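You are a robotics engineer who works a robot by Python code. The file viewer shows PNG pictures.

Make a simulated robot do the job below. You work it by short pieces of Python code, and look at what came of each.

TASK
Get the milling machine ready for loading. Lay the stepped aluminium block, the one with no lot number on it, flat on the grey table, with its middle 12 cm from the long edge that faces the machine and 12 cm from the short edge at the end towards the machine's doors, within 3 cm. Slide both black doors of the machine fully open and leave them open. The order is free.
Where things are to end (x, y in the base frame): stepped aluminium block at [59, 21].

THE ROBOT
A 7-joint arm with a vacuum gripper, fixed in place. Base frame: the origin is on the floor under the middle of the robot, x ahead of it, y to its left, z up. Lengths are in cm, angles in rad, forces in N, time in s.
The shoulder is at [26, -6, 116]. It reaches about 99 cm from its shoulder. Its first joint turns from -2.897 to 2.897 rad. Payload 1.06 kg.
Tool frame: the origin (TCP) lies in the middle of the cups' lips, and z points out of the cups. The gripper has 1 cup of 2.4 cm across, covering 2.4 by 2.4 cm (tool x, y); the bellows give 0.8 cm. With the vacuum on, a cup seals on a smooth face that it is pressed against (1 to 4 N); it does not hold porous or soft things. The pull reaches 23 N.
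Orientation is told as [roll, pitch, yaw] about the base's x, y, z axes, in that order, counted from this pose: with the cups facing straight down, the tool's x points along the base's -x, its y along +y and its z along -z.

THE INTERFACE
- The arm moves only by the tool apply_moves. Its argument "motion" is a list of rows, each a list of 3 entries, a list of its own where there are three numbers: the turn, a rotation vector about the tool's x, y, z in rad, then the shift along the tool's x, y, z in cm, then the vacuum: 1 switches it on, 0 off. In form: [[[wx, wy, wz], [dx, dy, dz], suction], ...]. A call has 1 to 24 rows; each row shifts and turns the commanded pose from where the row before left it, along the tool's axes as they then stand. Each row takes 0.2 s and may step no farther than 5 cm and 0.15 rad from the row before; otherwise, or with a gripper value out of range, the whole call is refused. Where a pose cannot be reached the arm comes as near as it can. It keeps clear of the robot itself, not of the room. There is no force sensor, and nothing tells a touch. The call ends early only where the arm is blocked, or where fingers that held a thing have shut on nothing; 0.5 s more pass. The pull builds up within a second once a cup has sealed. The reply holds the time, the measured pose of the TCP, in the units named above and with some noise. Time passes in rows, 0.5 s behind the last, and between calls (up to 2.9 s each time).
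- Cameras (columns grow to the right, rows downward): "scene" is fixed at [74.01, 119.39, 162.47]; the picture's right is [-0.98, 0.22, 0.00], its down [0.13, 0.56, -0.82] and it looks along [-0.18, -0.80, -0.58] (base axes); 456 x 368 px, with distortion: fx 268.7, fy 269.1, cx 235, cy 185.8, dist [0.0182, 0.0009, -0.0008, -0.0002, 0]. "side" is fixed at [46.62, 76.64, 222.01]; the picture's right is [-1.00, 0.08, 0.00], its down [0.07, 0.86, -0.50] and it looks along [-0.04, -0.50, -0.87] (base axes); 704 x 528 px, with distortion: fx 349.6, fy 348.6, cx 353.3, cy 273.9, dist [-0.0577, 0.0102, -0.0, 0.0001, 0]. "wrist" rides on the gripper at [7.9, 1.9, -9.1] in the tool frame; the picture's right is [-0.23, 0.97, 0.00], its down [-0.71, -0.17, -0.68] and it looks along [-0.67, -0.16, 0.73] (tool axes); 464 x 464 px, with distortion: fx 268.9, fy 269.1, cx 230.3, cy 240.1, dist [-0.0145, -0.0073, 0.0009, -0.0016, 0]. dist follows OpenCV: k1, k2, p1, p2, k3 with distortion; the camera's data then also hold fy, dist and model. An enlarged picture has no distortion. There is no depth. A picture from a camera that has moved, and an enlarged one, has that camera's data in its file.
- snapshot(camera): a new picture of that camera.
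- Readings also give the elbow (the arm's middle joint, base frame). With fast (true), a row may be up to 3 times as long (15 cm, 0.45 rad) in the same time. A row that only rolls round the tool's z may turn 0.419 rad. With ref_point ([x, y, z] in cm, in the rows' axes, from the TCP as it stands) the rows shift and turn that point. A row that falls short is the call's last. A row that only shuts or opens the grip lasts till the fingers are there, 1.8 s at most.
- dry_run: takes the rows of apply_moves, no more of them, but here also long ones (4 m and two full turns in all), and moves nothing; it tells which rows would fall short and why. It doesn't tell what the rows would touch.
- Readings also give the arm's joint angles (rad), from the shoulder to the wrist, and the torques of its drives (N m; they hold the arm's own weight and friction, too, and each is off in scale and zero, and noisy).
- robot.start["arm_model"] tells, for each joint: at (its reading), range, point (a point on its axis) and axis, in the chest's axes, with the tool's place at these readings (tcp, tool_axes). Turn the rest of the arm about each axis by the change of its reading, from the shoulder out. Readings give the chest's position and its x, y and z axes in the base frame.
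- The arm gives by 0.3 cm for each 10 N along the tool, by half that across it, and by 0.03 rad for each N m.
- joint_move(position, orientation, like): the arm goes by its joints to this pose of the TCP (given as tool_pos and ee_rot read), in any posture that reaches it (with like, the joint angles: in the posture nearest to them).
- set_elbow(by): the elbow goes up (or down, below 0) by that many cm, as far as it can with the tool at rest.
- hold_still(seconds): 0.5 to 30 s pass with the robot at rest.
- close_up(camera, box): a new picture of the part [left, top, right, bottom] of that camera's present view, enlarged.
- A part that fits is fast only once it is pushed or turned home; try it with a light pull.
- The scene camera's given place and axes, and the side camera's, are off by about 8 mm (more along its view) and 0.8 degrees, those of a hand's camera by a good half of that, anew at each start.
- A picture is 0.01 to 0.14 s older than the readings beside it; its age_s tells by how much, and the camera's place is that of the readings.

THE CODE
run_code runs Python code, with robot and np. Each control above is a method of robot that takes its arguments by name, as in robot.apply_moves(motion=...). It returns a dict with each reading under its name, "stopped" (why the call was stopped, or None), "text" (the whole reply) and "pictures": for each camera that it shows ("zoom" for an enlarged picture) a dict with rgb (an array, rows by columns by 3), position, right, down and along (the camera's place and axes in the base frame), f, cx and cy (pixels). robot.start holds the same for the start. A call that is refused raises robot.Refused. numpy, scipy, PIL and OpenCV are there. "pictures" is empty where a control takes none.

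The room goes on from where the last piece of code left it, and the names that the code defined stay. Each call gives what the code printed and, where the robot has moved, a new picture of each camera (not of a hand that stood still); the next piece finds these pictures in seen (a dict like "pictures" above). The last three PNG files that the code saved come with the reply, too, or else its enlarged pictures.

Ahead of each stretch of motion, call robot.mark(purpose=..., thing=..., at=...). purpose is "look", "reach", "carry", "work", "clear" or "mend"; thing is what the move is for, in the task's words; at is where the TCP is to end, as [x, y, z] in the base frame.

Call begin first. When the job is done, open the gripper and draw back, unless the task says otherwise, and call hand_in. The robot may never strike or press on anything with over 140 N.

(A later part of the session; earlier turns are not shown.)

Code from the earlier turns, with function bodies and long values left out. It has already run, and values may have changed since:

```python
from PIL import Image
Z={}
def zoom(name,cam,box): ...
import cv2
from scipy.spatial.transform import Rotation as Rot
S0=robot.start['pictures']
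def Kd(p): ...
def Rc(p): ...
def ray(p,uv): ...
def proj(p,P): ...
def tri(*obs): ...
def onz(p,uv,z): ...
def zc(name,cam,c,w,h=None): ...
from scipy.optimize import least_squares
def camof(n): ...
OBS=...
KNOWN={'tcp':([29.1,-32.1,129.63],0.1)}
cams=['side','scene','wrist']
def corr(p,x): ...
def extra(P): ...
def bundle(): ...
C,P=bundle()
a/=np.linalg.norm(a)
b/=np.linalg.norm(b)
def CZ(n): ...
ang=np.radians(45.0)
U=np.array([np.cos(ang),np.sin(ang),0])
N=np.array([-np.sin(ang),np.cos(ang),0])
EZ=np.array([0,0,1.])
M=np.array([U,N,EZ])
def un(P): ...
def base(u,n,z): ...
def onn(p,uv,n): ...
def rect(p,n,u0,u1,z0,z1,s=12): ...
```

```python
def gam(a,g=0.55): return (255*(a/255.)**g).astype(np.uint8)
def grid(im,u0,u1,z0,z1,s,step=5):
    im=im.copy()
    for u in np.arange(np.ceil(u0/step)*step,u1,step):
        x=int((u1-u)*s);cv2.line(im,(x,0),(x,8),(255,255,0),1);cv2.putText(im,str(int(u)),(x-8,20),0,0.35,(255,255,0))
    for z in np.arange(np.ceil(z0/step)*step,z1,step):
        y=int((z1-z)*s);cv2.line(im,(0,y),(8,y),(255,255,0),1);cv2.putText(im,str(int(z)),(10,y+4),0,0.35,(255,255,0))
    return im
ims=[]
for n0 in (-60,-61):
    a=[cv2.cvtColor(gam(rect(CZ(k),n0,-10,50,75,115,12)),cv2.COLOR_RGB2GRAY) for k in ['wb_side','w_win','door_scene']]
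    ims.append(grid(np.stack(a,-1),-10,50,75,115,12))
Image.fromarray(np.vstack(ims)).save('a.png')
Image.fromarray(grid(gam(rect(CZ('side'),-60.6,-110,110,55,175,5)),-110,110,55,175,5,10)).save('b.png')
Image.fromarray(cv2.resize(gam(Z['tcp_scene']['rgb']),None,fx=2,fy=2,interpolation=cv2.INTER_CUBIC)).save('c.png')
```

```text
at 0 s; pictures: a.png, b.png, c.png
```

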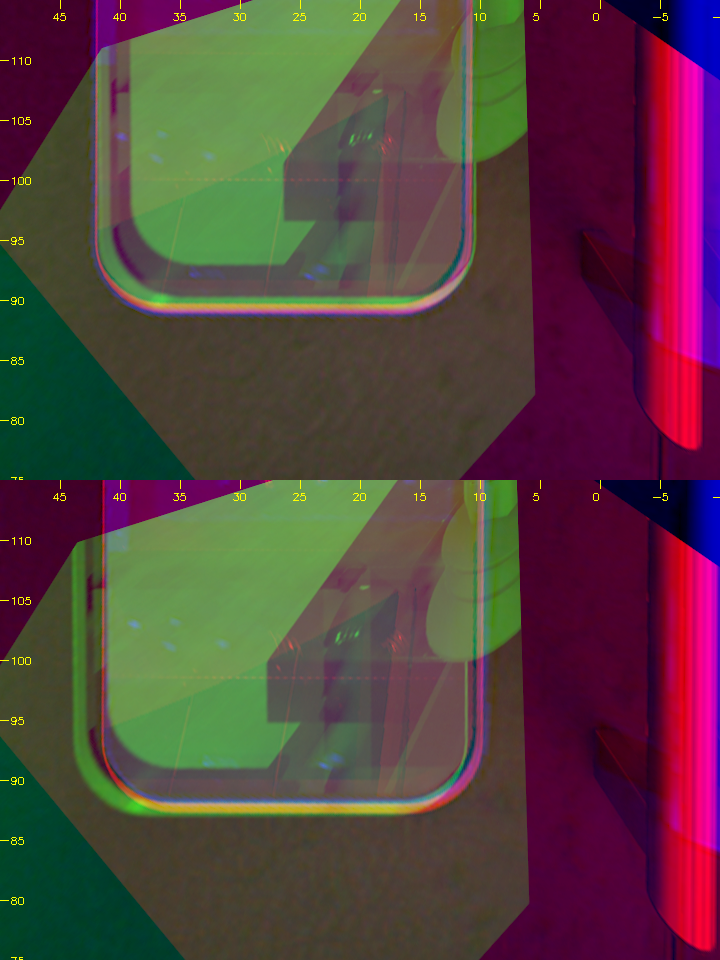

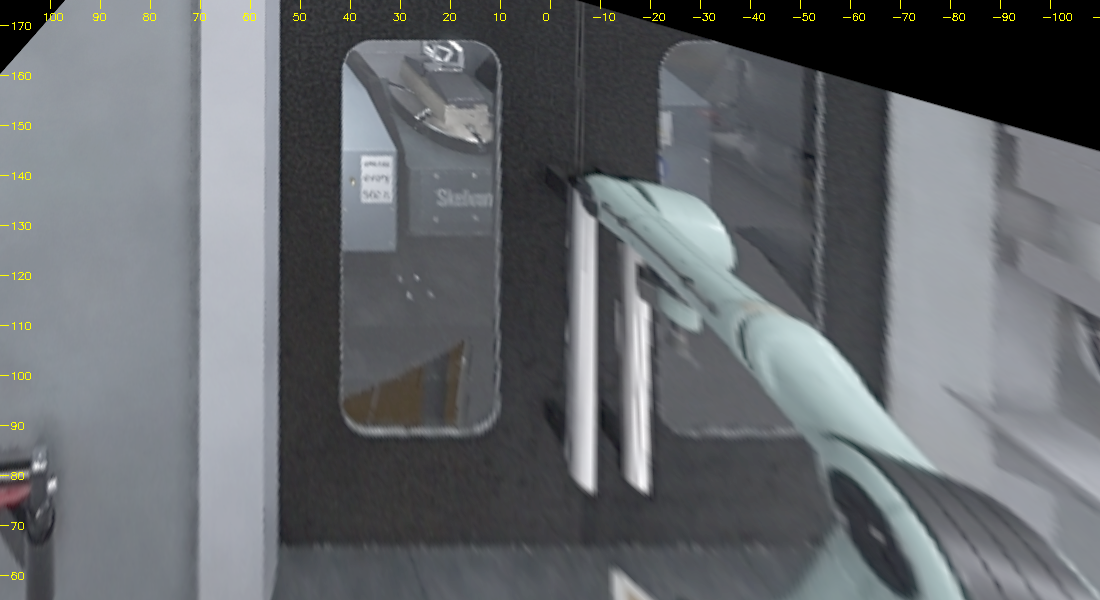

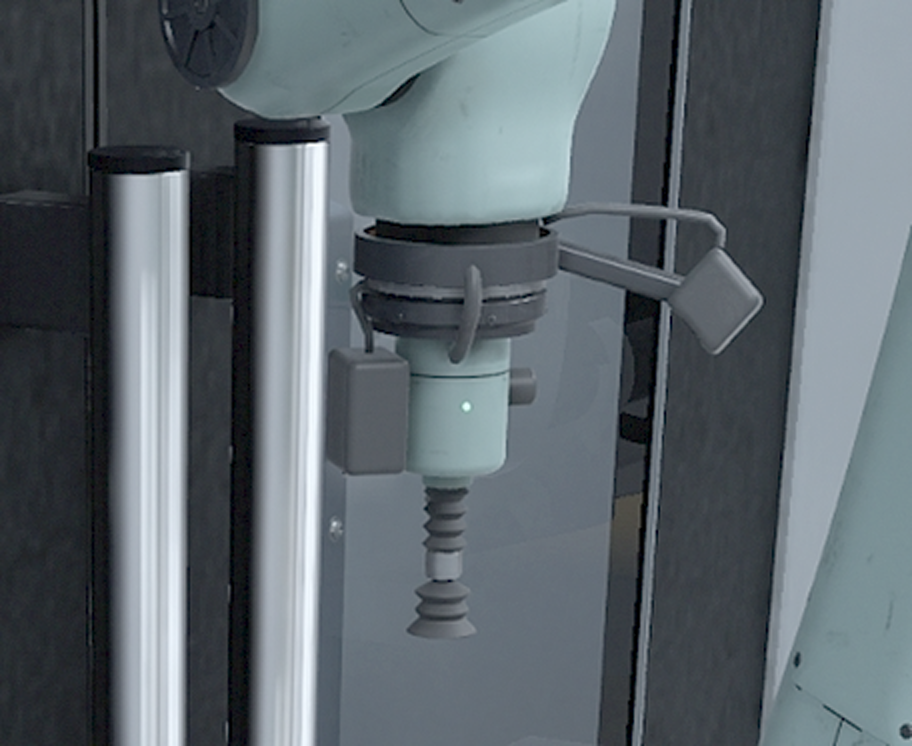

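```python
def show(name,out,g=0.5,k=2,pts=None,p=None):
    p=p or Z[name]
    im=cv2.resize(gam(p['rgb'],g),None,fx=k,fy=k,interpolation=cv2.INTER_CUBIC)
    if pts is not None:
        for q in pts: cv2.circle(im,(int((q[0]+.5)*k),int((q[1]+.5)*k)),1,(255,0,0),-1)
    Image.fromarray(im).save(out)
def cyl(u,n,r,zs):
    t=np.linspace(0,2*np.pi,40)
    return np.array([base(u+r*np.cos(a),n+r*np.sin(a),z) for z in zs for a in t])
H=np.vstack([cyl(0.55,-54.65,1.9,[90,105,120,130,137,146]),cyl(-9.3,-54.65,1.9,[90,105,120,130,137,146])])
show('wrist','a.png',pts=proj(CZ('wrist'),H))
show('tcp_scene','b.png',pts=proj(CZ('tcp_scene'),H))
show('h_side','c.png',pts=proj(CZ('h_side'),H))
```

```text
at 0 s; pictures: a.png, b.png, c.png
```

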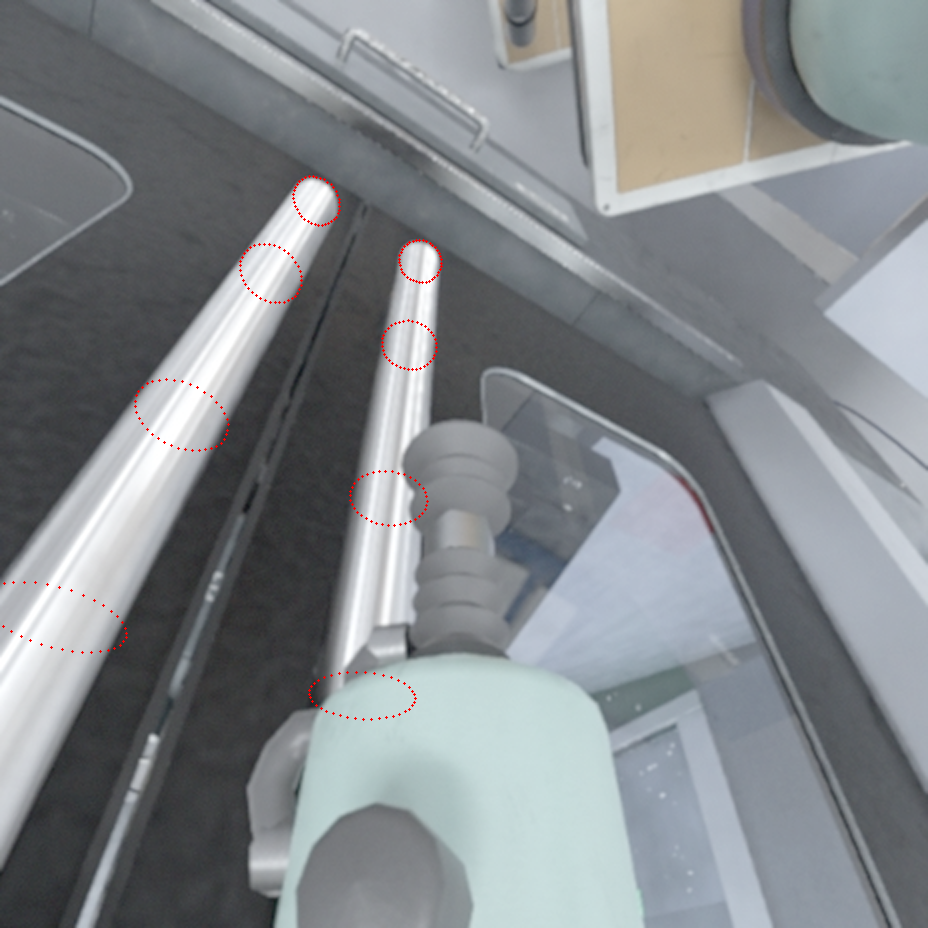

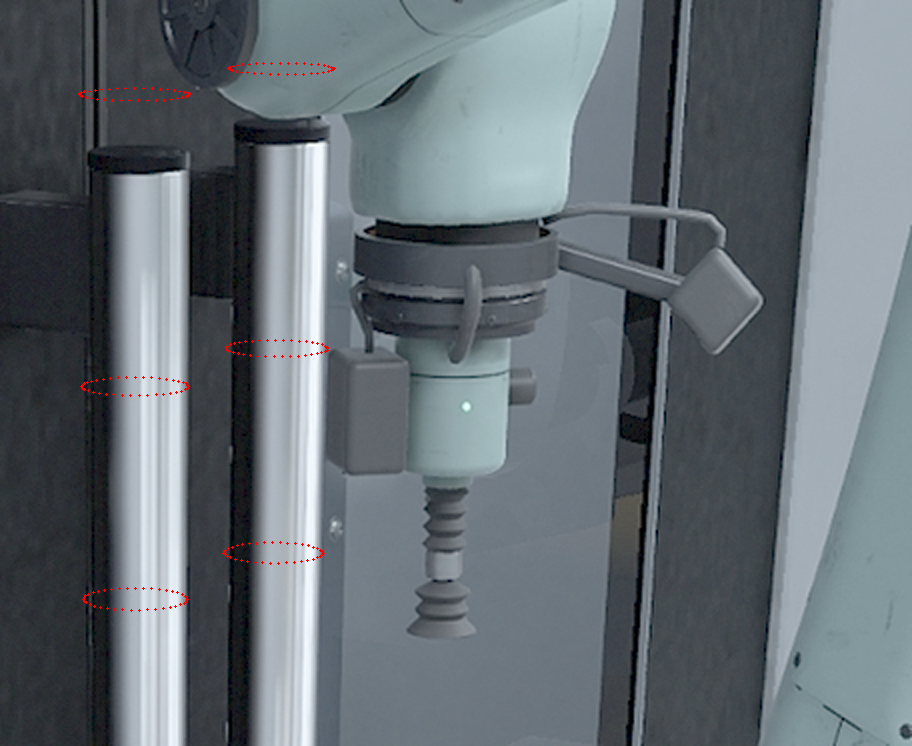

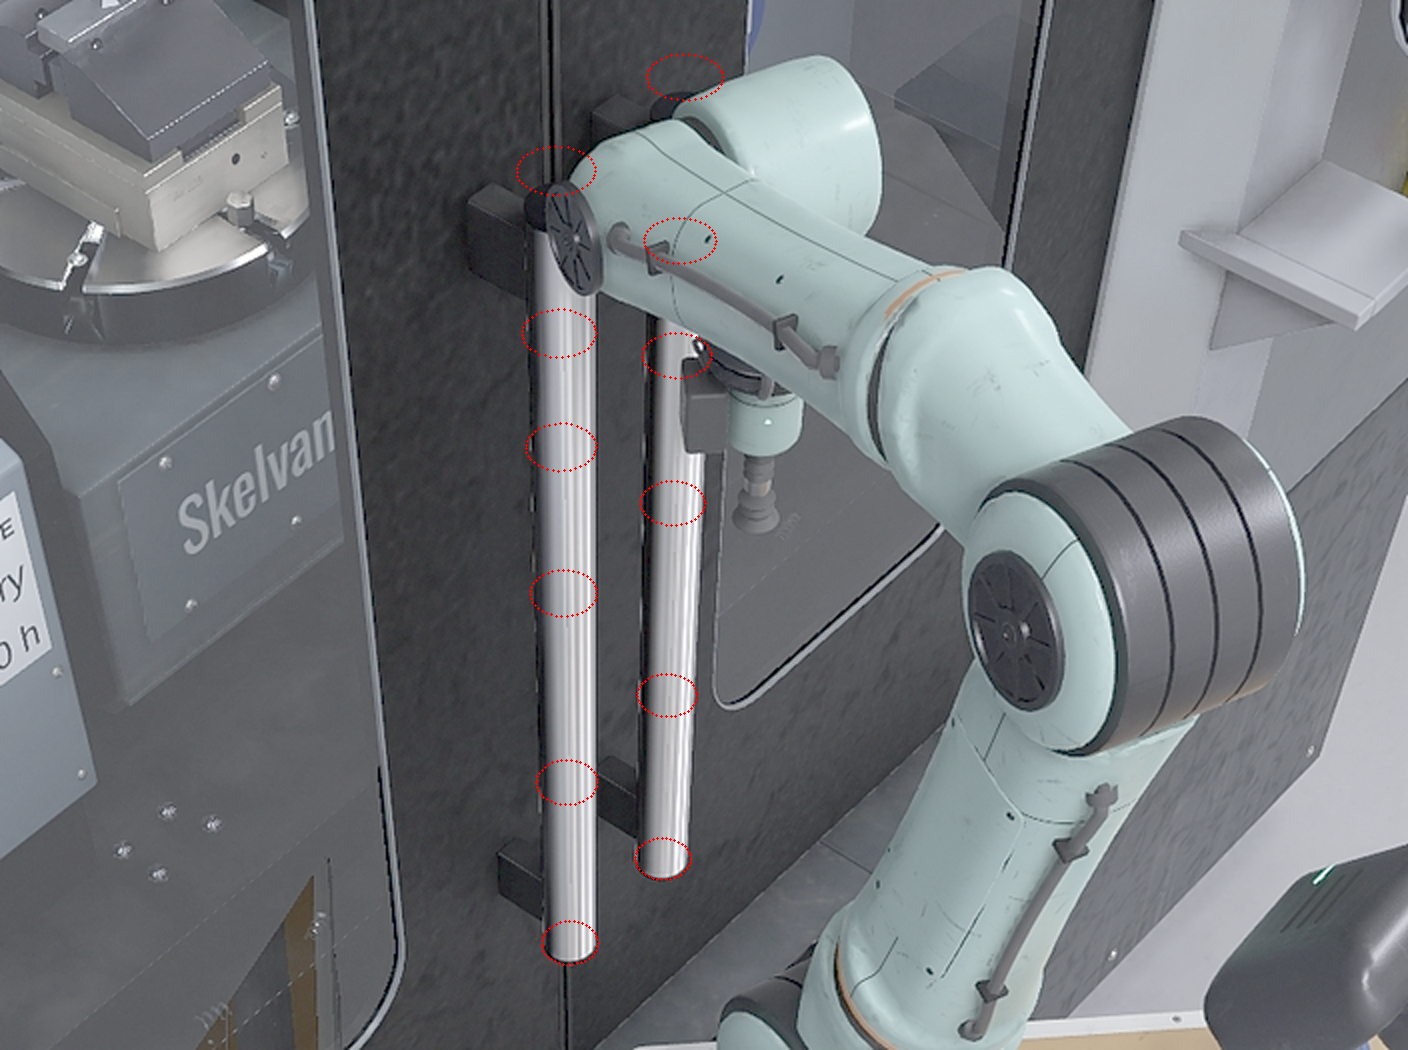

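```python
AM=robot.start['arm_model'];CH=np.array(robot.start['chest position']);CA=np.array(robot.start['chest axes']).T
q_at=np.array(AM['at']);pts=np.array(AM['point']);axs=np.array(AM['axis']);axs/=np.linalg.norm(axs,axis=1)[:,None];rng=np.array(AM['range'])
R0=np.diag([-1.,1,-1])
def fk(q,full=False):
    R=np.eye(3);t=np.zeros(3);JP=[];JA=[]
    for i in range(7):
        JP.append(CH+CA@(R@pts[i]+t));JA.append(CA@R@axs[i])
        Ri=Rot.from_rotvec(axs[i]*(q[i]-q_at[i])).as_matrix()
        t=t+R@(pts[i]-Ri@pts[i]);R=R@Ri
    p=CH+CA@(R@np.array(AM['tcp'])+t);Rt=CA@R@np.array(AM['tool_axes']).T
    return (p,Rt,np.array(JP),np.array(JA)) if full else (p,Rt)
def jac(q):
    p,R,JP,JA=fk(q,True)
    return np.vstack([np.cross(JA,p-JP).T,JA.T])
for q4 in [0.035,0.1,0.2,0.3,0.4,0.5,0.6,0.8,2.4,2.566]:
    q=q_at.copy();q[3]=q4;_,_,JP,_=fk(q,True);print(q4,np.linalg.norm(JP[5]-JP[1]))
def Rof(r): return Rot.from_euler('xyz',r['ee_rot']).as_matrix()@R0
def row(p0,Ra,p1,Rb,vac):
    return [Rot.from_matrix(Ra.T@Rb).as_rotvec().tolist(),(Ra.T@(np.array(p1)-p0)).tolist(),vac]
pc=np.array(robot.start['tool_pos']);Rcmd=Rof(robot.start)
print('post',un(onz(CZ('w_tc'),(105,328),65)),un(onz(CZ('tc_side'),(125,491),65)),'rail',un(onz(CZ('tc_side'),(293,336),65.5)),un(onz(CZ('w_tc'),(165,276),65.5)))
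Bc=(P['b1']+P['b4'])/2;print(Bc)
def Rdown(az): return Rot.from_euler('z',az).as_matrix()@R0
p1=np.array([62,0,120.]);R1=Rdown(0.3);p2=Bc+[-4,-4,6];R2=Rdown(0.8)
r=robot.dry_run(motion=[row(pc,Rcmd,p1,R1,0),row(p1,R1,p2,R2,0),row(p2,R2,Bc,R2,0)])
print(r)
```

```text
0.035 78.4223069892624
0.1 78.59994145605026
0.2 78.71287235548002
0.3 78.63121735014566
0.4 78.35518726120051
0.5 77.88549498200135
0.6 77.2233543291522
0.8 75.32907558060307
2.4 36.7237015432066
2.566 31.00689234223371
post [ 55.2  -59.18  65.  ] [ 71.95 -52.04  65.  ] rail [ 55.03 -51.38  65.5 ] [ 55.  -51.7  65.5]
[80.89 52.26 82.49]
{'stopped': None, 'text': 'would fall short: row 3 (row 3: the arm is stretched; short by 1.9 cm and 0.0 rad; no clear posture reaches the last pose from here; it does with the tool turned by [0.384, -0.367, 0.0] rad about the base axes)', 'would fall short': 'row 3 (row 3: the arm is stretched; short by 1.9 cm and 0.0 rad; no clear posture reaches the last pose from here; it does with the tool turned by [0.384, -0.367, 0.0] rad about the base axes)', 'pictures': {}}
at 0 s; pictures: scene, wrist, side
```

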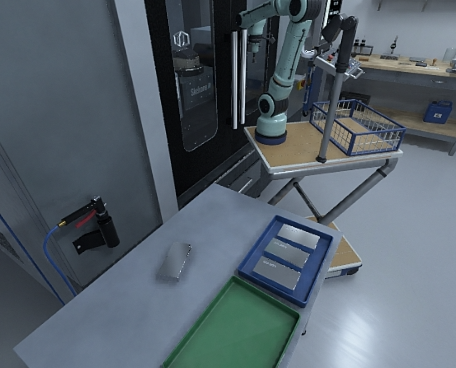

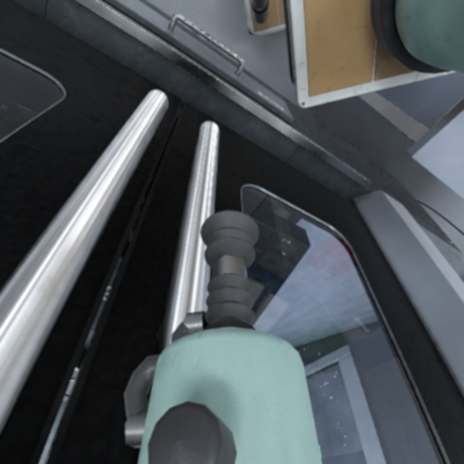

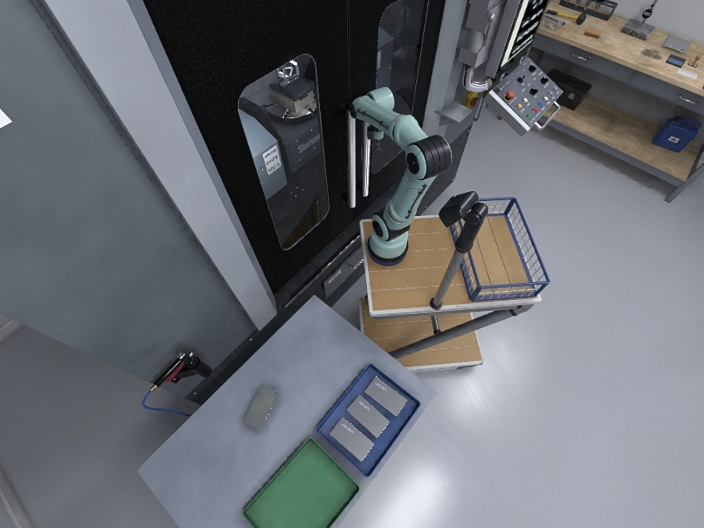

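```python
r=robot.snapshot(camera='wrist');print({k:v for k,v in r.items() if k!='pictures'})
HN=-54.55;HL=0.55;HR=-9.35;DN=-60.1;HRAD=1.75
def Rtool(th,psi):
    # th: tilt below horizontal; psi: yaw of the tip toward +u (deg)
    th,psi=np.radians(th),np.radians(psi)
    h=-N*np.cos(psi)+U*np.sin(psi)
    z=h*np.cos(th)-EZ*np.sin(th);x=-h*np.sin(th)-EZ*np.cos(th)
    return np.array([x,np.cross(z,x),z]).T
def pushpose(uh,sg,th,phi,sc,zc_,lat=3.7):
    R=Rtool(th,-sg*phi);f=np.radians(phi)
    A=base(uh,HN,zc_)+lat*(-sg*U*np.cos(f)+N*np.sin(f))
    return A+sc*R[:,2],R
def ring(r,s0,s1):
    return np.array([[r*np.cos(a),r*np.sin(a),-s] for s in np.linspace(s0,s1,max(2,int((s1-s0)/0.3))) for a in np.linspace(0,2*np.pi,36,endpoint=False)])
def boxp(x,y,s): return np.array([[a,b,-c] for a in np.linspace(*x,8) for b in np.linspace(*y,8) for c in np.linspace(*s,8)])
G={'cup':ring(1.2,0,0.3),'stem':ring(0.85,0.3,5.4),'body':ring(1.95,5.4,10),'valve':boxp((-4.7,-1.9),(-1.55,1.55),(5.4,9.4)),'flange':np.vstack([ring(3.4,10,12),ring(3.8,12,14)]),'wrist':ring(4.6,14,24),'cam':boxp((7.5,11.5),(0,4),(8.5,12.5))}
def clear(p,R,hl=HL,hr=HR):
    out={}
    for k,g in G.items():
        w=(p+g@R.T)@M.T
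        out[k]=(round(np.hypot(w[:,0]-hl,w[:,1]-HN).min()-HRAD,2),round(np.hypot(w[:,0]-hr,w[:,1]-HN).min()-HRAD,2),round(w[:,1].min()-DN,2))
    return {k:tuple(float(x) for x in v) for k,v in out.items()}
SH=np.array([26.03,-5.97,115.97])
def wd(p,R): return np.linalg.norm(p-19.8*R[:,2]-SH)
for nm,(p,R),hl,hr in [('ins',pushpose(HR+1.2,-1,38,10,5.7,124),HL,HR),('R0',pushpose(HR,-1,38,10,5.7,124),HL,HR),('R1',pushpose(-62.9,-1,30,0,4.7,124,3.55),HL,-62.9),('L0',pushpose(HL,1,38,14,6.1,135),HL,-60),('L1',pushpose(15,1,38,14,6.1,135),15,-60),('L2',pushpose(54,1,38,14,6.1,135),54,-60)]:
    print(nm,un(p),wd(p,R),clear(p,R,hl,hr))
Rp=Rtool(55,10);pp=base(-4.1,-51.0,124.0)
W=[(pc,Rcmd),(pp,Rp),pushpose(HR+1.2,-1,38,10,5.7,124),pushpose(HR,-1,38,10,5.7,124),pushpose(-45,-1,38,10,5.7,124),pushpose(-62.9,-1,30,0,4.7,124,3.55),pushpose(HL,1,38,14,6.1,135),pushpose(54,1,38,14,6.1,135)]
print(robot.dry_run(motion=[row(*W[i],*W[i+1],0) for i in range(len(W)-1)])['text'])
```

```text
{'stopped': None, 'text': 'taken', 'taken': ''}
ins [ -3.73 -58.33 120.49] 33.4376236225349 {'cup': (2.74, 3.86, 1.01), 'stem': (2.27, 2.31, 1.47), 'body': (1.38, 1.18, 4.73), 'valve': (1.57, 1.58, 2.84), 'flange': (2.46, 1.13, 7.39), 'wrist': (4.41, 2.84, 9.74), 'cam': (6.63, 6.47, 12.91)}
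R0 [ -4.93 -58.33 120.49] 34.1906870529643 {'cup': (3.68, 2.94, 1.01), 'stem': (3.45, 1.11, 1.47), 'body': (2.57, 0.0, 4.73), 'valve': (2.75, 0.4, 2.84), 'flange': (3.35, 0.57, 7.39), 'wrist': (5.08, 2.57, 9.74), 'cam': (7.04, 6.01, 12.91)}
R1 [-59.35 -58.62 121.65] 77.49338571750427 {'cup': (57.07, 2.57, 0.88), 'stem': (57.3, 0.95, 1.31), 'body': (56.2, -0.06, 5.18), 'valve': (56.6, 0.25, 3.81), 'flange': (54.71, 1.81, 8.44), 'wrist': (54.13, 4.44, 11.3), 'cam': (54.59, 6.14, 12.59)}
L0 [ -4.2  -58.32 131.24] 37.285938223979734 {'cup': (3.2, 52.99, 1.01), 'stem': (1.15, 53.38, 1.46), 'body': (0.0, 53.17, 4.65), 'valve': (0.4, 52.91, 2.73), 'flange': (0.3, 52.79, 7.24), 'wrist': (2.27, 52.73, 9.52), 'cam': (4.76, 57.23, 11.79)}
L1 [ 10.25 -58.32 131.24] 34.30349914860863 {'cup': (3.2, 67.41, 1.01), 'stem': (1.15, 67.8, 1.46), 'body': (0.0, 67.62, 4.65), 'valve': (0.4, 67.35, 2.73), 'flange': (0.3, 67.2, 7.24), 'wrist': (2.27, 67.07, 9.52), 'cam': (4.76, 71.59, 11.79)}
L2 [ 49.25 -58.32 131.24] 51.81719430946687 {'cup': (3.2, 106.38, 1.01), 'stem': (1.15, 106.77, 1.46), 'body': (0.0, 106.61, 4.65), 'valve': (0.4, 106.34, 2.73), 'flange': (0.3, 106.15, 7.24), 'wrist': (2.27, 105.92, 9.52), 'cam': (4.76, 110.47, 11.79)}
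every row is in reach
at 0 s; pictures: scene, wrist, side
```

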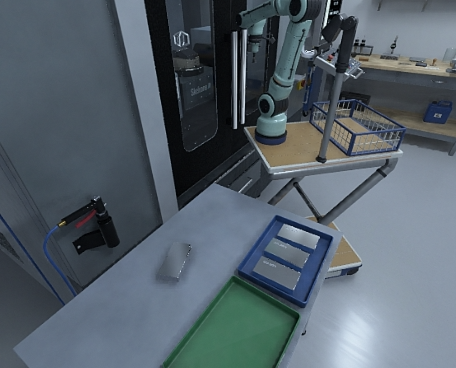

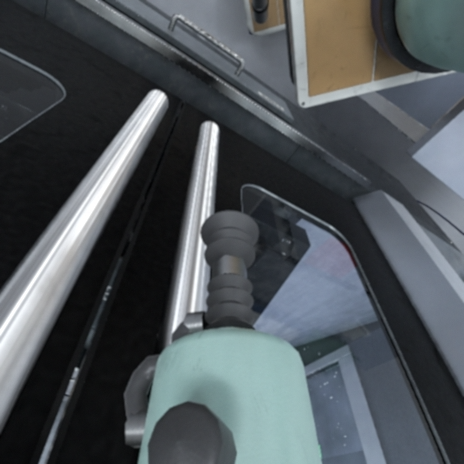

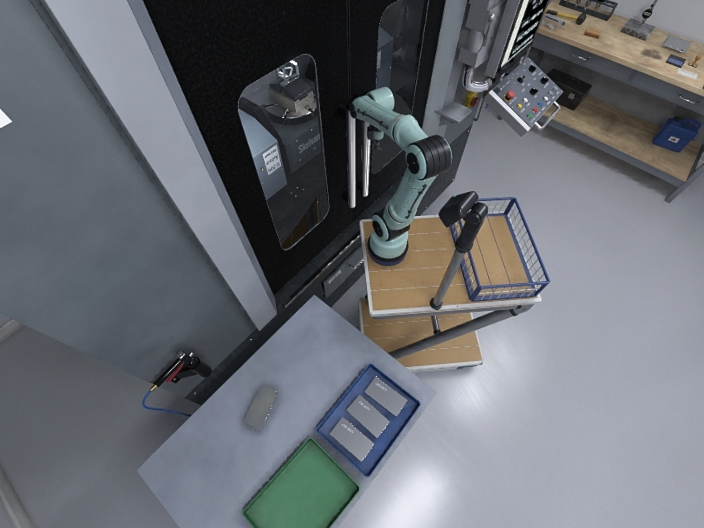

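```python
cap,e=tri((CZ('tcp_side'),(121,56)),(CZ('h_scene'),(194.5,27)));_,_,JP,JA=fk(q_at,True)
print(cap,e,cap-JP[5],(cap-JP[5])@JA[5])
def ik(p,R,q0,w3=0.05):
    def f(q):
        a,b=fk(q);return np.r_[a-p,20*Rot.from_matrix(b@R.T).as_rotvec(),w3*q[2],0.002*(q-q0)]
    s=least_squares(f,np.clip(q0,rng[:,0]+1e-4,rng[:,1]-1e-4),bounds=(rng[:,0],rng[:,1]));return s.x,np.linalg.norm(s.fun[:6])
def armpts(q):
    _,_,JP,JA=fk(q,True);a=JA[5];f=JA[4];g=np.cross(a,f)
    t=np.linspace(0,2*np.pi,30)
    o=[JP[5]+a*s+r*(f*np.cos(x)+g*np.sin(x)) for s,r in [(9.3,3.0),(8,3.4),(6,3.8),(4,4),(0,4.6),(-4,4.4)] for x in t]
    return np.array(o)
def armclear(q,hl,hr):
    w=armpts(q)@M.T
    d=lambda h:np.sqrt(np.maximum(np.hypot(w[:,0]-h,w[:,1]-HN)-HRAD,0)**2+np.maximum(w[:,2]-144,0)**2).min()
    return round(d(hl),1),round(d(hr),1)
show('h_side','a.png',pts=proj(CZ('h_side'),armpts(q_at)))
show('h_scene','b.png',pts=proj(CZ('h_scene'),armpts(q_at)))
def interp(A,B,t):
    return A[0]+(B[0]-A[0])*t, A[1]@Rot.from_rotvec(Rot.from_matrix(A[1].T@B[1]).as_rotvec()*t).as_matrix()
q=q_at.copy()
hs=[(HL,HR),(HL,HR),(HL,HR),(HL,HR),(HL,-45),(HL,-62.9),(HL,-62.9),(54,-62.9)]
for i in range(len(W)-1):
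    for t in [0.25,0.5,0.75,1]:
        p,R=interp(W[i],W[i+1],t);q,e=ik(p,R,q);h=np.array(hs[i])*(1-t)+np.array(hs[i+1])*t
        print(i,t,q,round(e,2),armclear(q,*h),fk(q,True)[2][3])
```

```text
[ 39.07 -27.4  149.76] [0.02, 0.02] [10.02  4.67  0.29] 11.05697369438836
0 0.25 [ 1.27 -0.34 -0.    2.22  0.13  1.16 -1.17] 0.0 (np.float64(4.9), np.float64(7.6)) [ 23.06   3.46 156.3 ]
0 0.5 [ 1.33 -0.31 -0.    2.24  0.28  1.03 -1.16] 0.0 (np.float64(4.4), np.float64(7.6)) [ 23.93   2.73 156.52]
0 0.75 [ 1.39 -0.29 -0.    2.27  0.45  0.9  -1.18] 0.0 (np.float64(4.3), np.float64(7.1)) [ 24.63   1.81 156.74]
0 1 [ 1.45 -0.25 -0.    2.3   0.65  0.78 -1.24] 0.0 (np.float64(5.0), np.float64(6.5)) [ 25.21   0.58 156.97]
1 0.25 [ 1.46 -0.21 -0.    2.3   0.79  0.73 -1.36] 0.0 (np.float64(4.7), np.float64(5.2)) [ 25.48  -1.16 157.21]
1 0.5 [ 1.47 -0.16 -0.    2.29  0.95  0.7  -1.52] 0.0 (np.float64(4.6), np.float64(3.9)) [ 25.74  -3.13 157.4 ]
1 0.75 [ 1.49 -0.11 -0.    2.29  1.11  0.69 -1.69] 0.0 (np.float64(4.9), np.float64(2.8)) [ 25.97  -5.32 157.49]
1 1 [ 1.51 -0.05 -0.    2.29  1.29  0.7  -1.87] 0.0 (np.float64(5.7), np.float64(1.8)) [ 26.13  -7.73 157.46]
2 0.25 [ 1.52 -0.05 -0.    2.29  1.29  0.7  -1.87] 0.0 (np.float64(5.9), np.float64(1.8)) [ 26.13  -7.93 157.45]
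2 0.5 [ 1.53 -0.04 -0.    2.28  1.28  0.71 -1.87] 0.0 (np.float64(6.2), np.float64(1.7)) [ 26.12  -8.14 157.44]
2 0.75 [ 1.53 -0.04 -0.    2.28  1.28  0.71 -1.88] 0.0 (np.float64(6.4), np.float64(1.7)) [ 26.11  -8.35 157.43]
2 1 [ 1.54 -0.03 -0.    2.27  1.28  0.72 -1.88] 0.0 (np.float64(6.7), np.float64(1.7)) [ 26.1   -8.56 157.41]
3 0.25 [ 1.7   0.12 -0.    2.09  1.2   0.85 -1.9 ] 0.0 (np.float64(14.4), np.float64(1.6)) [ 24.85 -14.73 156.54]
3 0.5 [ 1.82  0.28 -0.    1.88  1.12  0.96 -1.88] 0.0 (np.float64(22.2), np.float64(1.7)) [ 22.39 -20.57 154.67]
3 0.75 [ 1.89  0.44 -0.    1.62  1.05  1.06 -1.82] 0.0 (np.float64(30.5), np.float64(1.7)) [ 19.3  -26.01 151.71]
3 1 [ 1.95  0.62 -0.    1.32  0.98  1.17 -1.74] 0.0 (np.float64(39.0), np.float64(1.8)) [ 15.85 -31.2  147.34]
4 0.25 [ 1.99  0.71  0.    1.15  1.    1.21 -1.68] 0.0 (np.float64(43.1), np.float64(2.6)) [ 13.93 -33.39 144.71]
4 0.5 [ 2.01  0.81  0.    0.96  1.01  1.24 -1.61] 0.0 (np.float64(47.1), np.float64(3.4)) [ 11.96 -35.58 141.46]
4 0.75 [ 2.04  0.94  0.    0.72  1.02  1.29 -1.51] 0.0 (np.float64(50.7), np.float64(4.4)) [  9.94 -37.87 137.14]
4 1 [ 2.06  1.14  0.    0.34  1.01  1.36 -1.33] 0.0 (np.float64(53.7), np.float64(5.7)) [  7.71 -40.59 129.77]
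5 0.25 [ 1.99  0.62 -0.    1.25  1.09  1.06 -1.61] 0.0 (np.float64(40.6), np.float64(14.7)) [ 14.92 -30.89 147.28]
5 0.5 [ 1.88  0.29  0.    1.7   1.13  0.86 -1.63] 0.0 (np.float64(26.5), np.float64(28.0)) [ 21.33 -20.74 154.49]
5 0.75 [ 1.67 -0.03  0.    2.02  1.08  0.63 -1.43] 0.0 (np.float64(12.2), np.float64(42.9)) [ 25.77  -8.7  157.4 ]
5 1 [ 1.16 -0.34  0.01  2.31  0.35  0.28 -0.41] 0.0 (np.float64(4.1), np.float64(55.8)) [ 22.04   3.15 156.28]
6 0.25 [ 1.05 -0.49  0.32  2.57 -0.59  0.2   0.86] 0.0 (np.float64(5.0), np.float64(69.1)) [ 19.09   8.53 154.26]
6 0.5 [ 0.37 -0.4   0.17  2.57 -1.16  0.62  1.71] 0.0 (np.float64(3.8), np.float64(83.5)) [ 14.69  -0.91 155.6 ]
6 0.75 [-0.19 -0.16  0.    2.38 -1.15  0.94  1.96] 0.0 (np.float64(3.7), np.float64(96.8)) [ 23.31  -6.49 157.4 ]
6 1 [-0.37  0.1   0.    2.09 -1.07  1.09  2.01] 0.0 (np.float64(3.7), np.float64(109.8)) [ 33.69  -2.98 156.67]
at 0 s; pictures: a.png, b.png
```

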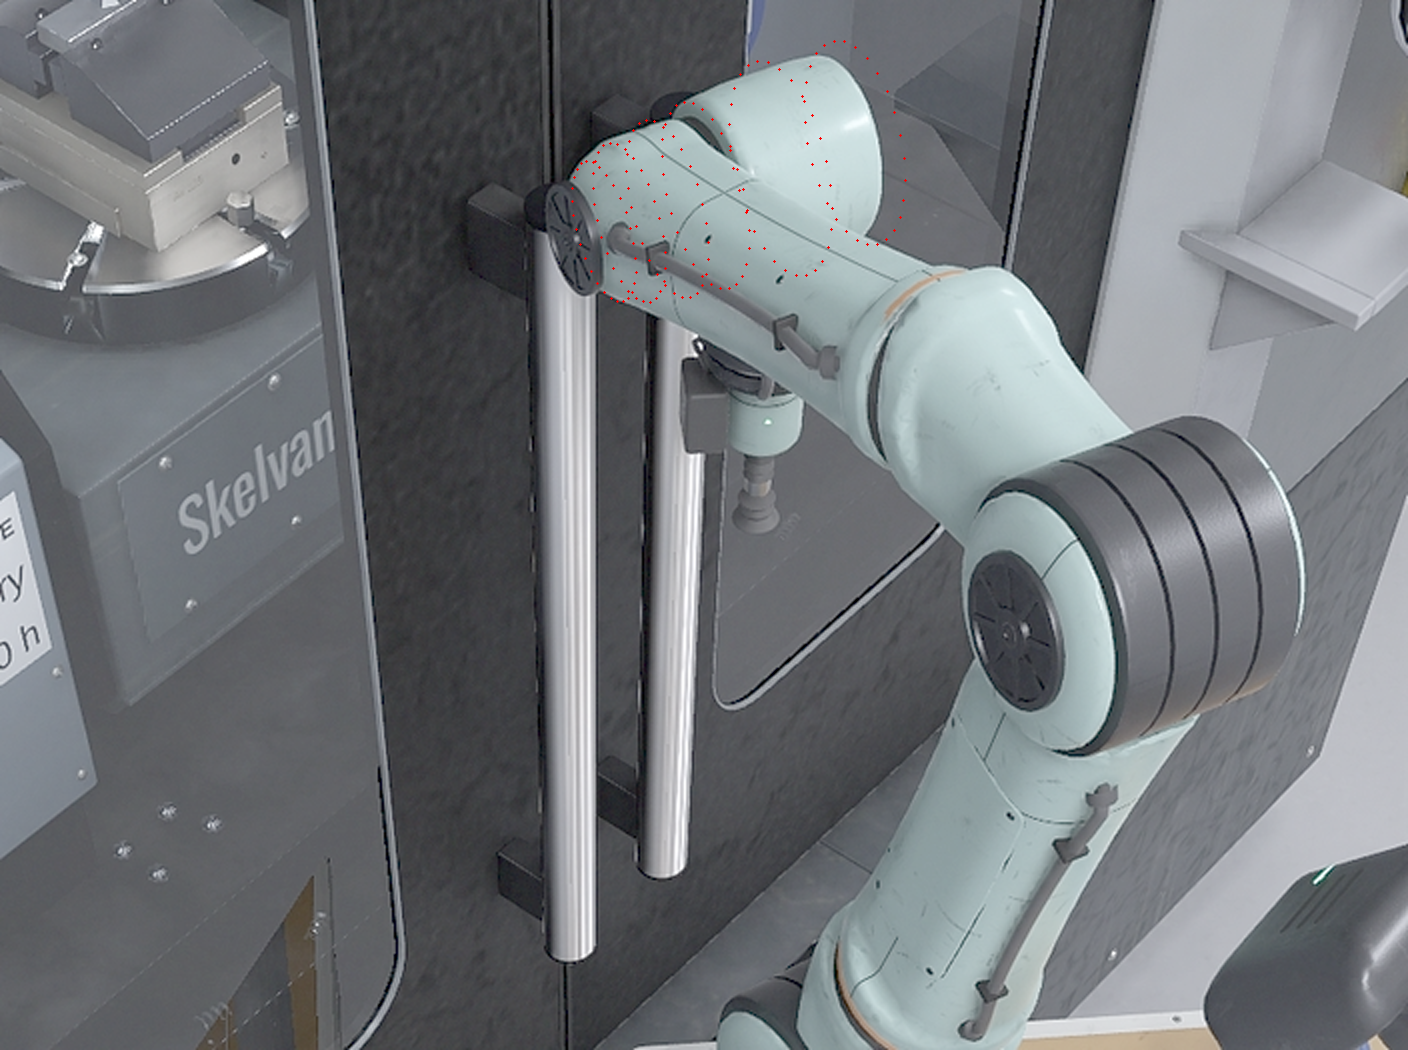

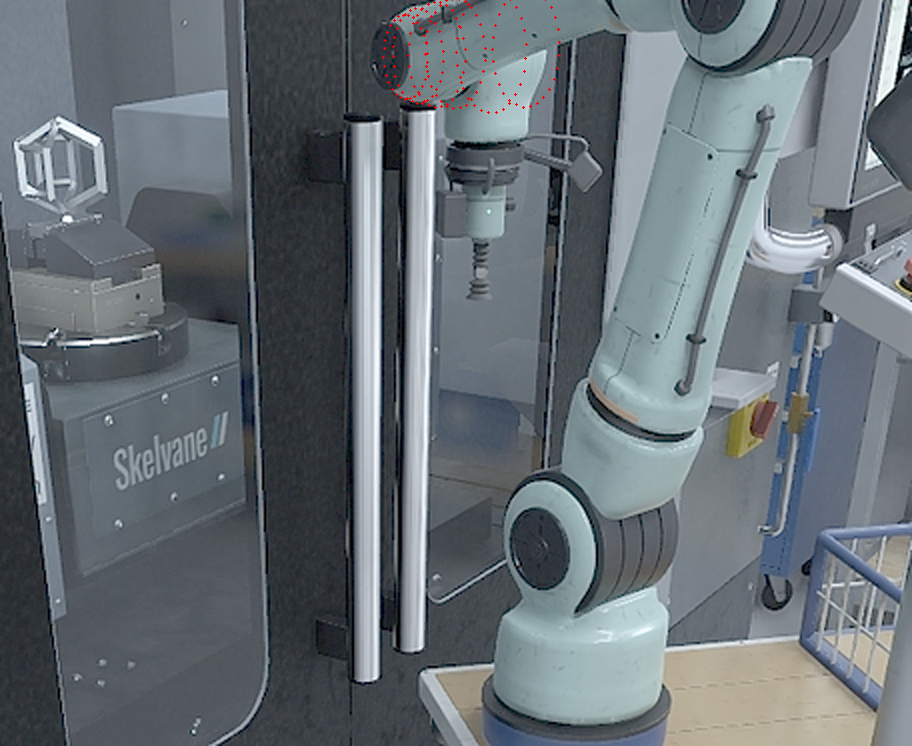

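```python
def armpts(q):
    _,_,JP,JA=fk(q,True);a=JA[5];f=JA[4];g=np.cross(a,f)
    t=np.linspace(0,2*np.pi,30)
    return np.array([JP[5]+a*s+r*(f*np.cos(x)+g*np.sin(x)) for s,r in [(11.2,2.7),(9.3,3.5),(8,3.6),(6,3.8),(4,4),(0,4.4),(-4,4.2)] for x in t])
def check(W,hs,q0,ts=(0.25,0.5,0.75,1)):
    q=np.array(q0)
    for i in range(len(W)-1):
        for t in ts:
            p,R=interp(W[i],W[i+1],t);q,e=ik(p,R,q);h=np.array(hs[i])*(1-t)+np.array(hs[i+1])*t
            c=clear(p,R,*h)
            print(i,round(t,2),q,round(e,2),np.array(armclear(q,*h)),'body',min(c['body'][:2]),'other',min(min(v[:2]) for k,v in c.items() if k!='body'),'door',min(v[2] for v in c.values()))
Wp=(base(-3.7,-51.0,126.0),Rtool(48,14))
W=[(pc,Rcmd),Wp,pushpose(HR+1.2,-1,26,14,5.6,127),pushpose(HR,-1,26,14,5.6,127),pushpose(-45,-1,26,14,5.6,127),pushpose(-62.9,-1,18,0,4.6,127,3.5),pushpose(HL,1,42,10,5.9,138),pushpose(27,1,42,10,5.9,138),pushpose(54,1,42,10,5.9,138)]
hs=[(HL,HR),(HL,HR),(HL,HR),(HL,HR),(HL,-45),(HL,-62.9),(HL,-62.9),(27,-62.9),(54,-62.9)]
check(W,hs,q_at)
print(robot.dry_run(motion=[row(*W[i],*W[i+1],0) for i in range(len(W)-1)])['text'])
```

```text
0 0.25 [ 1.29 -0.34 -0.    2.21  0.16  1.17 -1.21] 0.0 [5.2 8.2] body 7.1 other 4.15 door 11.14
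0 0.5 [ 1.38 -0.32 -0.    2.22  0.35  1.06 -1.26] 0.0 [5.1 8.1] body 6.53 other 3.92 door 10.2
0 0.75 [ 1.46 -0.3  -0.    2.24  0.57  0.96 -1.34] 0.0 [5.5 7.5] body 6.01 other 3.58 door 9.45
0 1 [ 1.54 -0.27 -0.    2.27  0.82  0.88 -1.46] 0.0 [6.5 6.6] body 5.04 other 2.79 door 8.19
1 0.25 [ 1.57 -0.23 -0.    2.27  0.97  0.87 -1.6 ] 0.0 [6.8 5.5] body 3.81 other 1.66 door 6.38
1 0.5 [ 1.59 -0.18 -0.    2.27  1.13  0.87 -1.75] 0.0 [7.5 4.5] body 2.66 other 1.14 door 4.57
1 0.75 [ 1.61 -0.13 -0.    2.28  1.29  0.89 -1.91] 0.0 [8.3 4. ] body 1.7 other 1.27 door 2.77
1 1 [ 1.62 -0.07 -0.    2.28  1.45  0.92 -2.06] 0.0 [9.1 3.9] body 1.17 other 1.44 door 0.97
2 0.25 [ 1.63 -0.06 -0.    2.28  1.45  0.93 -2.06] 0.0 [9.3 4. ] body 0.88 other 1.27 door 0.97
2 0.5 [ 1.63 -0.06 -0.    2.27  1.44  0.93 -2.06] 0.0 [9.6 4.1] body 0.58 other 0.98 door 0.97
2 0.75 [ 1.64 -0.05 -0.    2.27  1.44  0.94 -2.06] 0.0 [9.8 4.1] body 0.29 other 0.69 door 0.97
2 1 [ 1.64 -0.05 -0.    2.26  1.44  0.94 -2.06] 0.0 [10.   4.2] body 0.0 other 0.4 door 0.97
3 0.25 [ 1.79  0.11 -0.    2.07  1.35  1.06 -2.05] 0.0 [16.5  4.2] body 0.0 other 0.4 door 0.97
3 0.5 [ 1.88  0.28 -0.    1.85  1.28  1.16 -2.01] 0.0 [24.2  4.1] body 0.0 other 0.4 door 0.97
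3 0.75 [ 1.95  0.44 -0.    1.59  1.21  1.24 -1.93] 0.0 [32.4  4. ] body 0.0 other 0.4 door 0.97
3 1 [ 2.    0.63 -0.    1.27  1.16  1.34 -1.82] 0.0 [40.8  3.9] body 0.0 other 0.4 door 0.97
4 0.25 [ 2.03  0.72  0.    1.11  1.19  1.34 -1.76] 0.0 [44.6  4.8] body -0.03 other 0.38 door 0.94
4 0.5 [ 2.06  0.82  0.    0.93  1.21  1.34 -1.68] 0.0 [48.3  5.6] body -0.04 other 0.33 door 0.9
4 0.75 [ 2.08  0.94  0.    0.71  1.23  1.34 -1.57] 0.0 [51.9  6.5] body -0.04 other 0.27 door 0.86
4 1 [ 2.09  1.12  0.    0.36  1.22  1.35 -1.39] 0.0 [54.3  7.5] body -0.04 other 0.2 door 0.8
5 0.25 [ 2.02  0.61 -0.    1.23  1.23  1.13 -1.67] 0.0 [41.3 14.7] body 13.91 other 13.44 door 0.86
5 0.5 [ 1.9   0.27  0.    1.66  1.17  0.94 -1.64] 0.0 [27.3 27.7] body 27.97 other 25.93 door 0.92
5 0.75 [ 1.67 -0.05  0.    1.96  1.    0.72 -1.36] 0.0 [12.7 42.6] body 13.96 other 12.21 door 0.98
5 1 [ 1.18 -0.34  0.    2.2   0.35  0.48 -0.46] 0.0 [ 4.8 55.1] body 0.0 other 0.18 door 1.06
6 0.25 [ 0.89 -0.45  0.    2.36 -0.14  0.4   0.18] 0.0 [ 5.5 62.5] body 0.0 other 0.18 door 1.06
6 0.5 [ 0.63 -0.5   0.    2.47 -0.61  0.44  0.79] 0.0 [ 5.4 68.2] body 0.0 other 0.18 door 1.06
6 0.75 [ 0.38 -0.49  0.    2.49 -0.86  0.57  1.19] 0.0 [ 5.6 74.9] body 0.0 other 0.18 door 1.06
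6 1 [ 0.15 -0.43  0.    2.47 -0.97  0.71  1.45] 0.0 [ 5.2 81.9] body 0.0 other 0.18 door 1.06
7 0.25 [-0.04 -0.33  0.    2.4  -1.01  0.84  1.63] 0.0 [ 5.  89.2] body 0.0 other 0.18 door 1.06
7 0.5 [-0.19 -0.2   0.    2.3  -1.01  0.93  1.74] 0.0 [ 4.8 96.1] body 0.0 other 0.18 door 1.06
7 0.75 [-0.29 -0.07  0.    2.17 -0.99  1.    1.8 ] 0.0 [  4.8 102.8] body 0.0 other 0.18 door 1.06
7 1 [-0.37  0.06  0.    2.02 -0.97  1.06  1.83] 0.0 [  4.7 109.5] body 0.0 other 0.18 door 1.06
every row is in reach
at 0 s; pictures: scene, wrist, side
```

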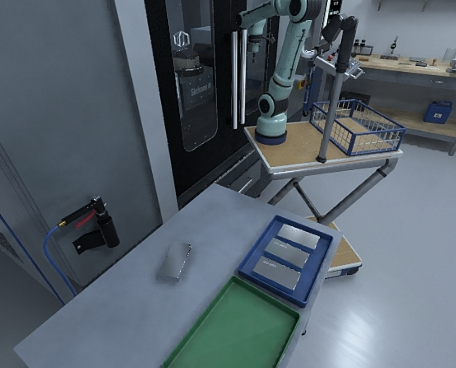

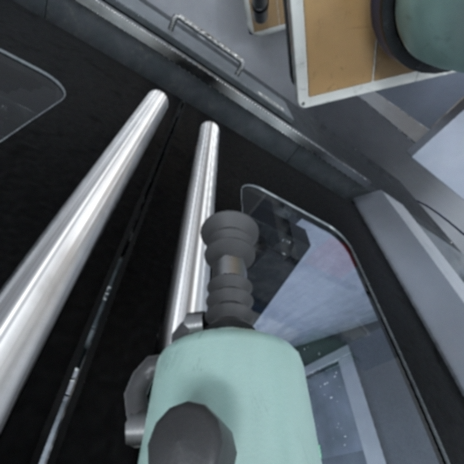

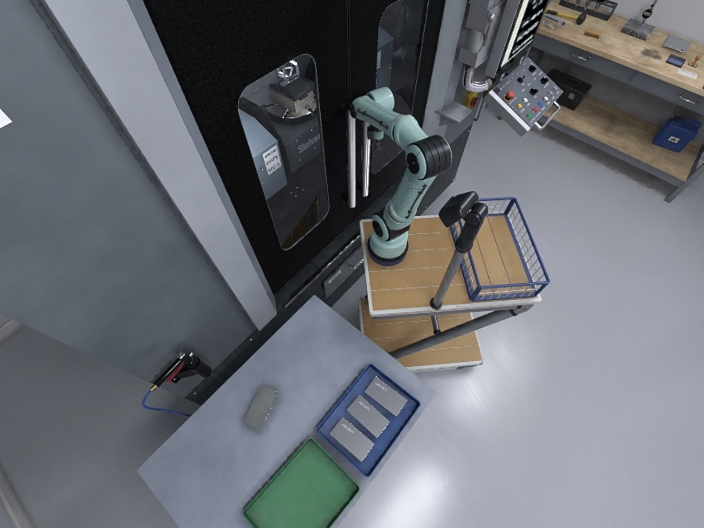

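```python
from scipy.interpolate import CubicSpline, PchipInterpolator
CMD=[(np.array([29.12,-32.1,129.62]),R0.copy())];LOG=[]
def curve(Wl,n=400):
    # smooth curve through waypoints
    if len(Wl)==2: return [interp(Wl[0],Wl[1],t) for t in np.linspace(0,1,n)]
    d=[0]
    for A,B in zip(Wl,Wl[1:]): d.append(d[-1]+np.linalg.norm(A[0]-B[0])+10*Rot.from_matrix(A[1].T@B[1]).magnitude())
    Rm=Wl[len(Wl)//2][1]
    ps=PchipInterpolator(d,[un(w[0]) for w in Wl]);rs=PchipInterpolator(d,[Rot.from_matrix(Rm.T@w[1]).as_rotvec() for w in Wl])
    return [(M.T@ps(t),Rm@Rot.from_rotvec(rs(t)).as_matrix()) for t in np.linspace(0,d[-1],n)]
def timed(cv,v=4.0,w=0.12,acc=1.2,v0=0,v1=0,vfun=None):
    # v in cm per row, acc in cm per row^2
    ds=np.array([max(np.linalg.norm(A[0]-B[0]),v/w*Rot.from_matrix(A[1].T@B[1]).magnitude(),1e-9) for A,B in zip(cv,cv[1:])])
    vv=np.array([min(v,vfun(c[0])) if vfun else v for c in cv],float);vv[0]=v0;vv[-1]=v1
    for i in range(len(ds)): vv[i+1]=min(vv[i+1],np.sqrt(vv[i]**2+2*acc*ds[i]))
    for i in range(len(ds))[::-1]: vv[i]=min(vv[i],np.sqrt(vv[i+1]**2+2*acc*ds[i]))
    T=np.r_[0,np.cumsum(2*ds/(vv[:-1]+vv[1:]))];k=int(np.ceil(T[-1]));out=[]
    for t in np.linspace(0,T[-1],k+1)[1:]:
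        x=np.interp(t,T,np.arange(len(cv)));i=min(int(x),len(cv)-2);out.append(interp(cv[i],cv[i+1],x-i))
    return out
def rowsof(ps,vac):
    al=[CMD[-1]]+ps
    vs=vac if isinstance(vac,list) else [vac]*len(ps)
    return [row(*al[i],*al[i+1],vs[i]) for i in range(len(ps))]
def run(ps,vac=0,quiet=False):
    assert len(ps)<=24,len(ps)
    r=robot.apply_moves(motion=rowsof(ps,vac));CMD.append(ps[-1]);LOG.append(r)
    e=un(np.array(r['tool_pos'])-ps[-1][0]);er=M@Rot.from_matrix(Rof(r)@ps[-1][1].T).as_rotvec()
    if not quiet: print('rows',len(ps),'t',r['time'],'stopped',r['stopped'],'tcp',r['tool_pos'],'un',un(r['tool_pos']),'err',e,'mrad',er*1000,'\n q',r['joint angles'],'tau',r['joint torques'])
    if r['stopped'] or 'short' in r['text']: print(r['text'])
    return r
ZR=122
Wp=(base(-4.2,-50.8,123.5),Rtool(42,14))
Win=pushpose(HR+1.2,-1,26,14,5.6,ZR)
check([CMD[-1],Wp,Win],[(HL,HR)]*3,q_at)
ps=timed(curve([CMD[-1],Wp]))
d=robot.dry_run(motion=rowsof(ps+[Win],0))['text'];print(d)
if d.startswith('every'):
    robot.mark(purpose='reach',thing='handle of the right black door',at=Win[0].tolist())
    r=run(ps)
```

```text
0 0.25 [ 1.31 -0.34 -0.    2.23  0.19  1.14 -1.25] 0.0 [5.  8.4] body 7.38 other 4.44 door 11.39
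0 0.5 [ 1.43 -0.31 -0.    2.25  0.42  1.02 -1.36] 0.0 [5.1 8. ] body 7.06 other 4.51 door 10.66
0 0.75 [ 1.54 -0.27 -0.    2.28  0.7   0.93 -1.52] 0.0 [6.3 6.7] body 6.32 other 4.3 door 10.15
0 1 [ 1.65 -0.21 -0.    2.32  1.03  0.89 -1.74] 0.0 [9.3 6.8] body 5.35 other 3.35 door 8.47
1 0.25 [ 1.65 -0.15 -0.    2.33  1.16  0.88 -1.87] 0.0 [9.6 6. ] body 3.96 other 2.09 door 6.59
1 0.5 [ 1.65 -0.09 -0.    2.34  1.3   0.88 -2.  ] 0.0 [9.9 5.3] body 2.67 other 1.4 door 4.72
1 0.75 [ 1.65 -0.03 -0.    2.34  1.44  0.9  -2.15] 0.0 [10.2  4.9] body 1.64 other 1.47 door 2.85
1 1 [ 1.65  0.05  0.    2.35  1.57  0.93 -2.29] 0.0 [9.5 4.4] body 1.17 other 1.44 door 0.97
every row is in reach
rows 12 t 3.4 stopped None tcp [32.66, -38.76, 123.57] un [ -4.31 -50.5  123.57] err [-0.11  0.3   0.07] mrad [ 4.29 -1.7   1.02] 
 q [0.944, -0.304, -0.564, 2.344, 0.824, 0.724, -1.529] tau [0.48, -1.7, 1.11, -5.15, -0.13, 0.03, 0.06]
at 3 s; pictures: scene, wrist, side
```

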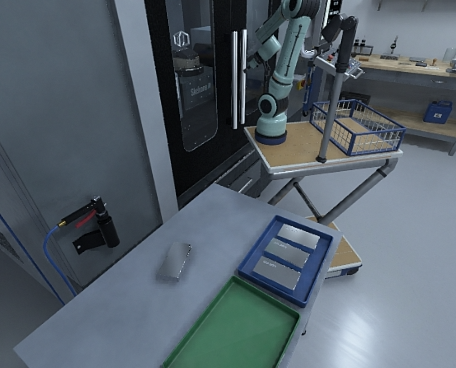

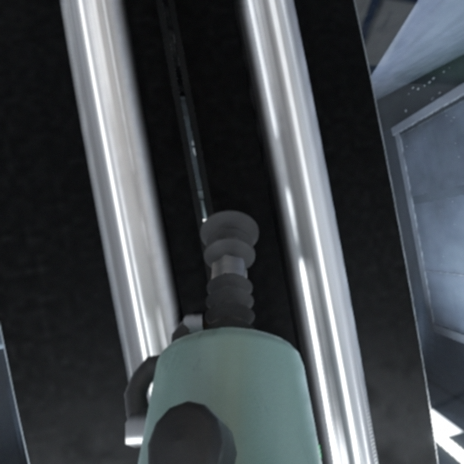

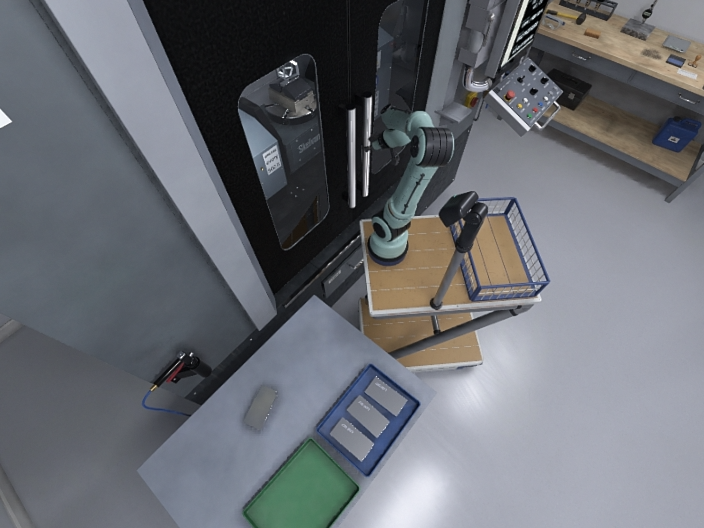

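```python
Z['w_1']=seen['wrist'];print(seen['wrist']['position'],un(seen['wrist']['position']))
pw=CZ('w_1')
H=np.vstack([cyl(HL,HN,1.75,[118,124,130,136,142]),cyl(HR,HN,1.75,[118,124,130,136,142])])
show('w_1','a.png',pts=proj(pw,H))
# vertical features: intersect horizontal bearings from both wrist pictures and the side camera
def bear(p,uv):
    o,v=ray(p,uv);o=un(o)[:2];v=un(v)[:2];return o,v/np.linalg.norm(v)
def tri2(*obs):
    A=np.zeros((2,2));b=np.zeros(2)
    for p,uv in obs:
        o,v=bear(p,uv);m=np.eye(2)-np.outer(v,v);A+=m;b+=m@o
    return np.linalg.solve(A,b)
for n0 in (-59.5,-60,-60.5):
    print(n0,'win edge',onn(pw,(372,88),n0),onn(pw,(412,300),n0),onn(CZ('w_win'),(62,160),n0),onn(CZ('wb_side'),(387,100),n0),onn(CZ('win_scene'),(314,200),n0),' seam',onn(pw,(182,100),n0),onn(CZ('wb_side'),(521,300),n0),onn(CZ('w_h'),(207,300),n0))
zc('g1_side','side',(372,140),80,60);zc('g1_scene','scene',(248,60),60,50)
show('g1_side','b.png',g=.6,k=1,pts=proj(CZ('g1_side'),np.array(r['tool_pos'])+G['cup']@Rof(r).T))
show('g1_scene','c.png',g=.6,pts=proj(CZ('g1_scene'),np.array(r['tool_pos'])+np.vstack([G['cup'],ring(1.95,5.4,5.5),ring(3.4,10,10.1)])@Rof(r).T))
show('w_1','a.png',pts=proj(pw,H))
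```

```text
[ 23.37 -30.82 123.85] [ -5.27 -38.32 123.85]
-59.5 win edge [ 10.58 -59.5  113.81] [ 10.7  -59.5  131.93] [ 10.09 -59.5  100.11] [ 11.32 -59.5  112.88] [ 11.36 -59.5  121.99]  seam [ -5.22 -59.5  112.7 ] [ -4.6  -59.5   72.61] [ -5.15 -59.5   82.62]
-60 win edge [ 10.95 -60.   113.56] [ 11.08 -60.   132.12] [ 10.44 -60.    99.27] [ 10.86 -60.   112.2 ] [ 10.67 -60.   121.77]  seam [ -5.22 -60.   112.44] [ -5.17 -60.    71.69] [ -5.13 -60.    81.4 ]
-60.5 win edge [ 11.33 -60.5  113.32] [ 11.45 -60.5  132.3 ] [ 10.8  -60.5   98.43] [ 10.39 -60.5  111.53] [  9.99 -60.5  121.55]  seam [ -5.22 -60.5  112.17] [ -5.73 -60.5   70.76] [ -5.1  -60.5   80.18]
g1_side 2963.7 (525, 704, 3)
g1_scene 2030.6 (373, 456, 3)
at 3 s; pictures: b.png, c.png, a.png
```

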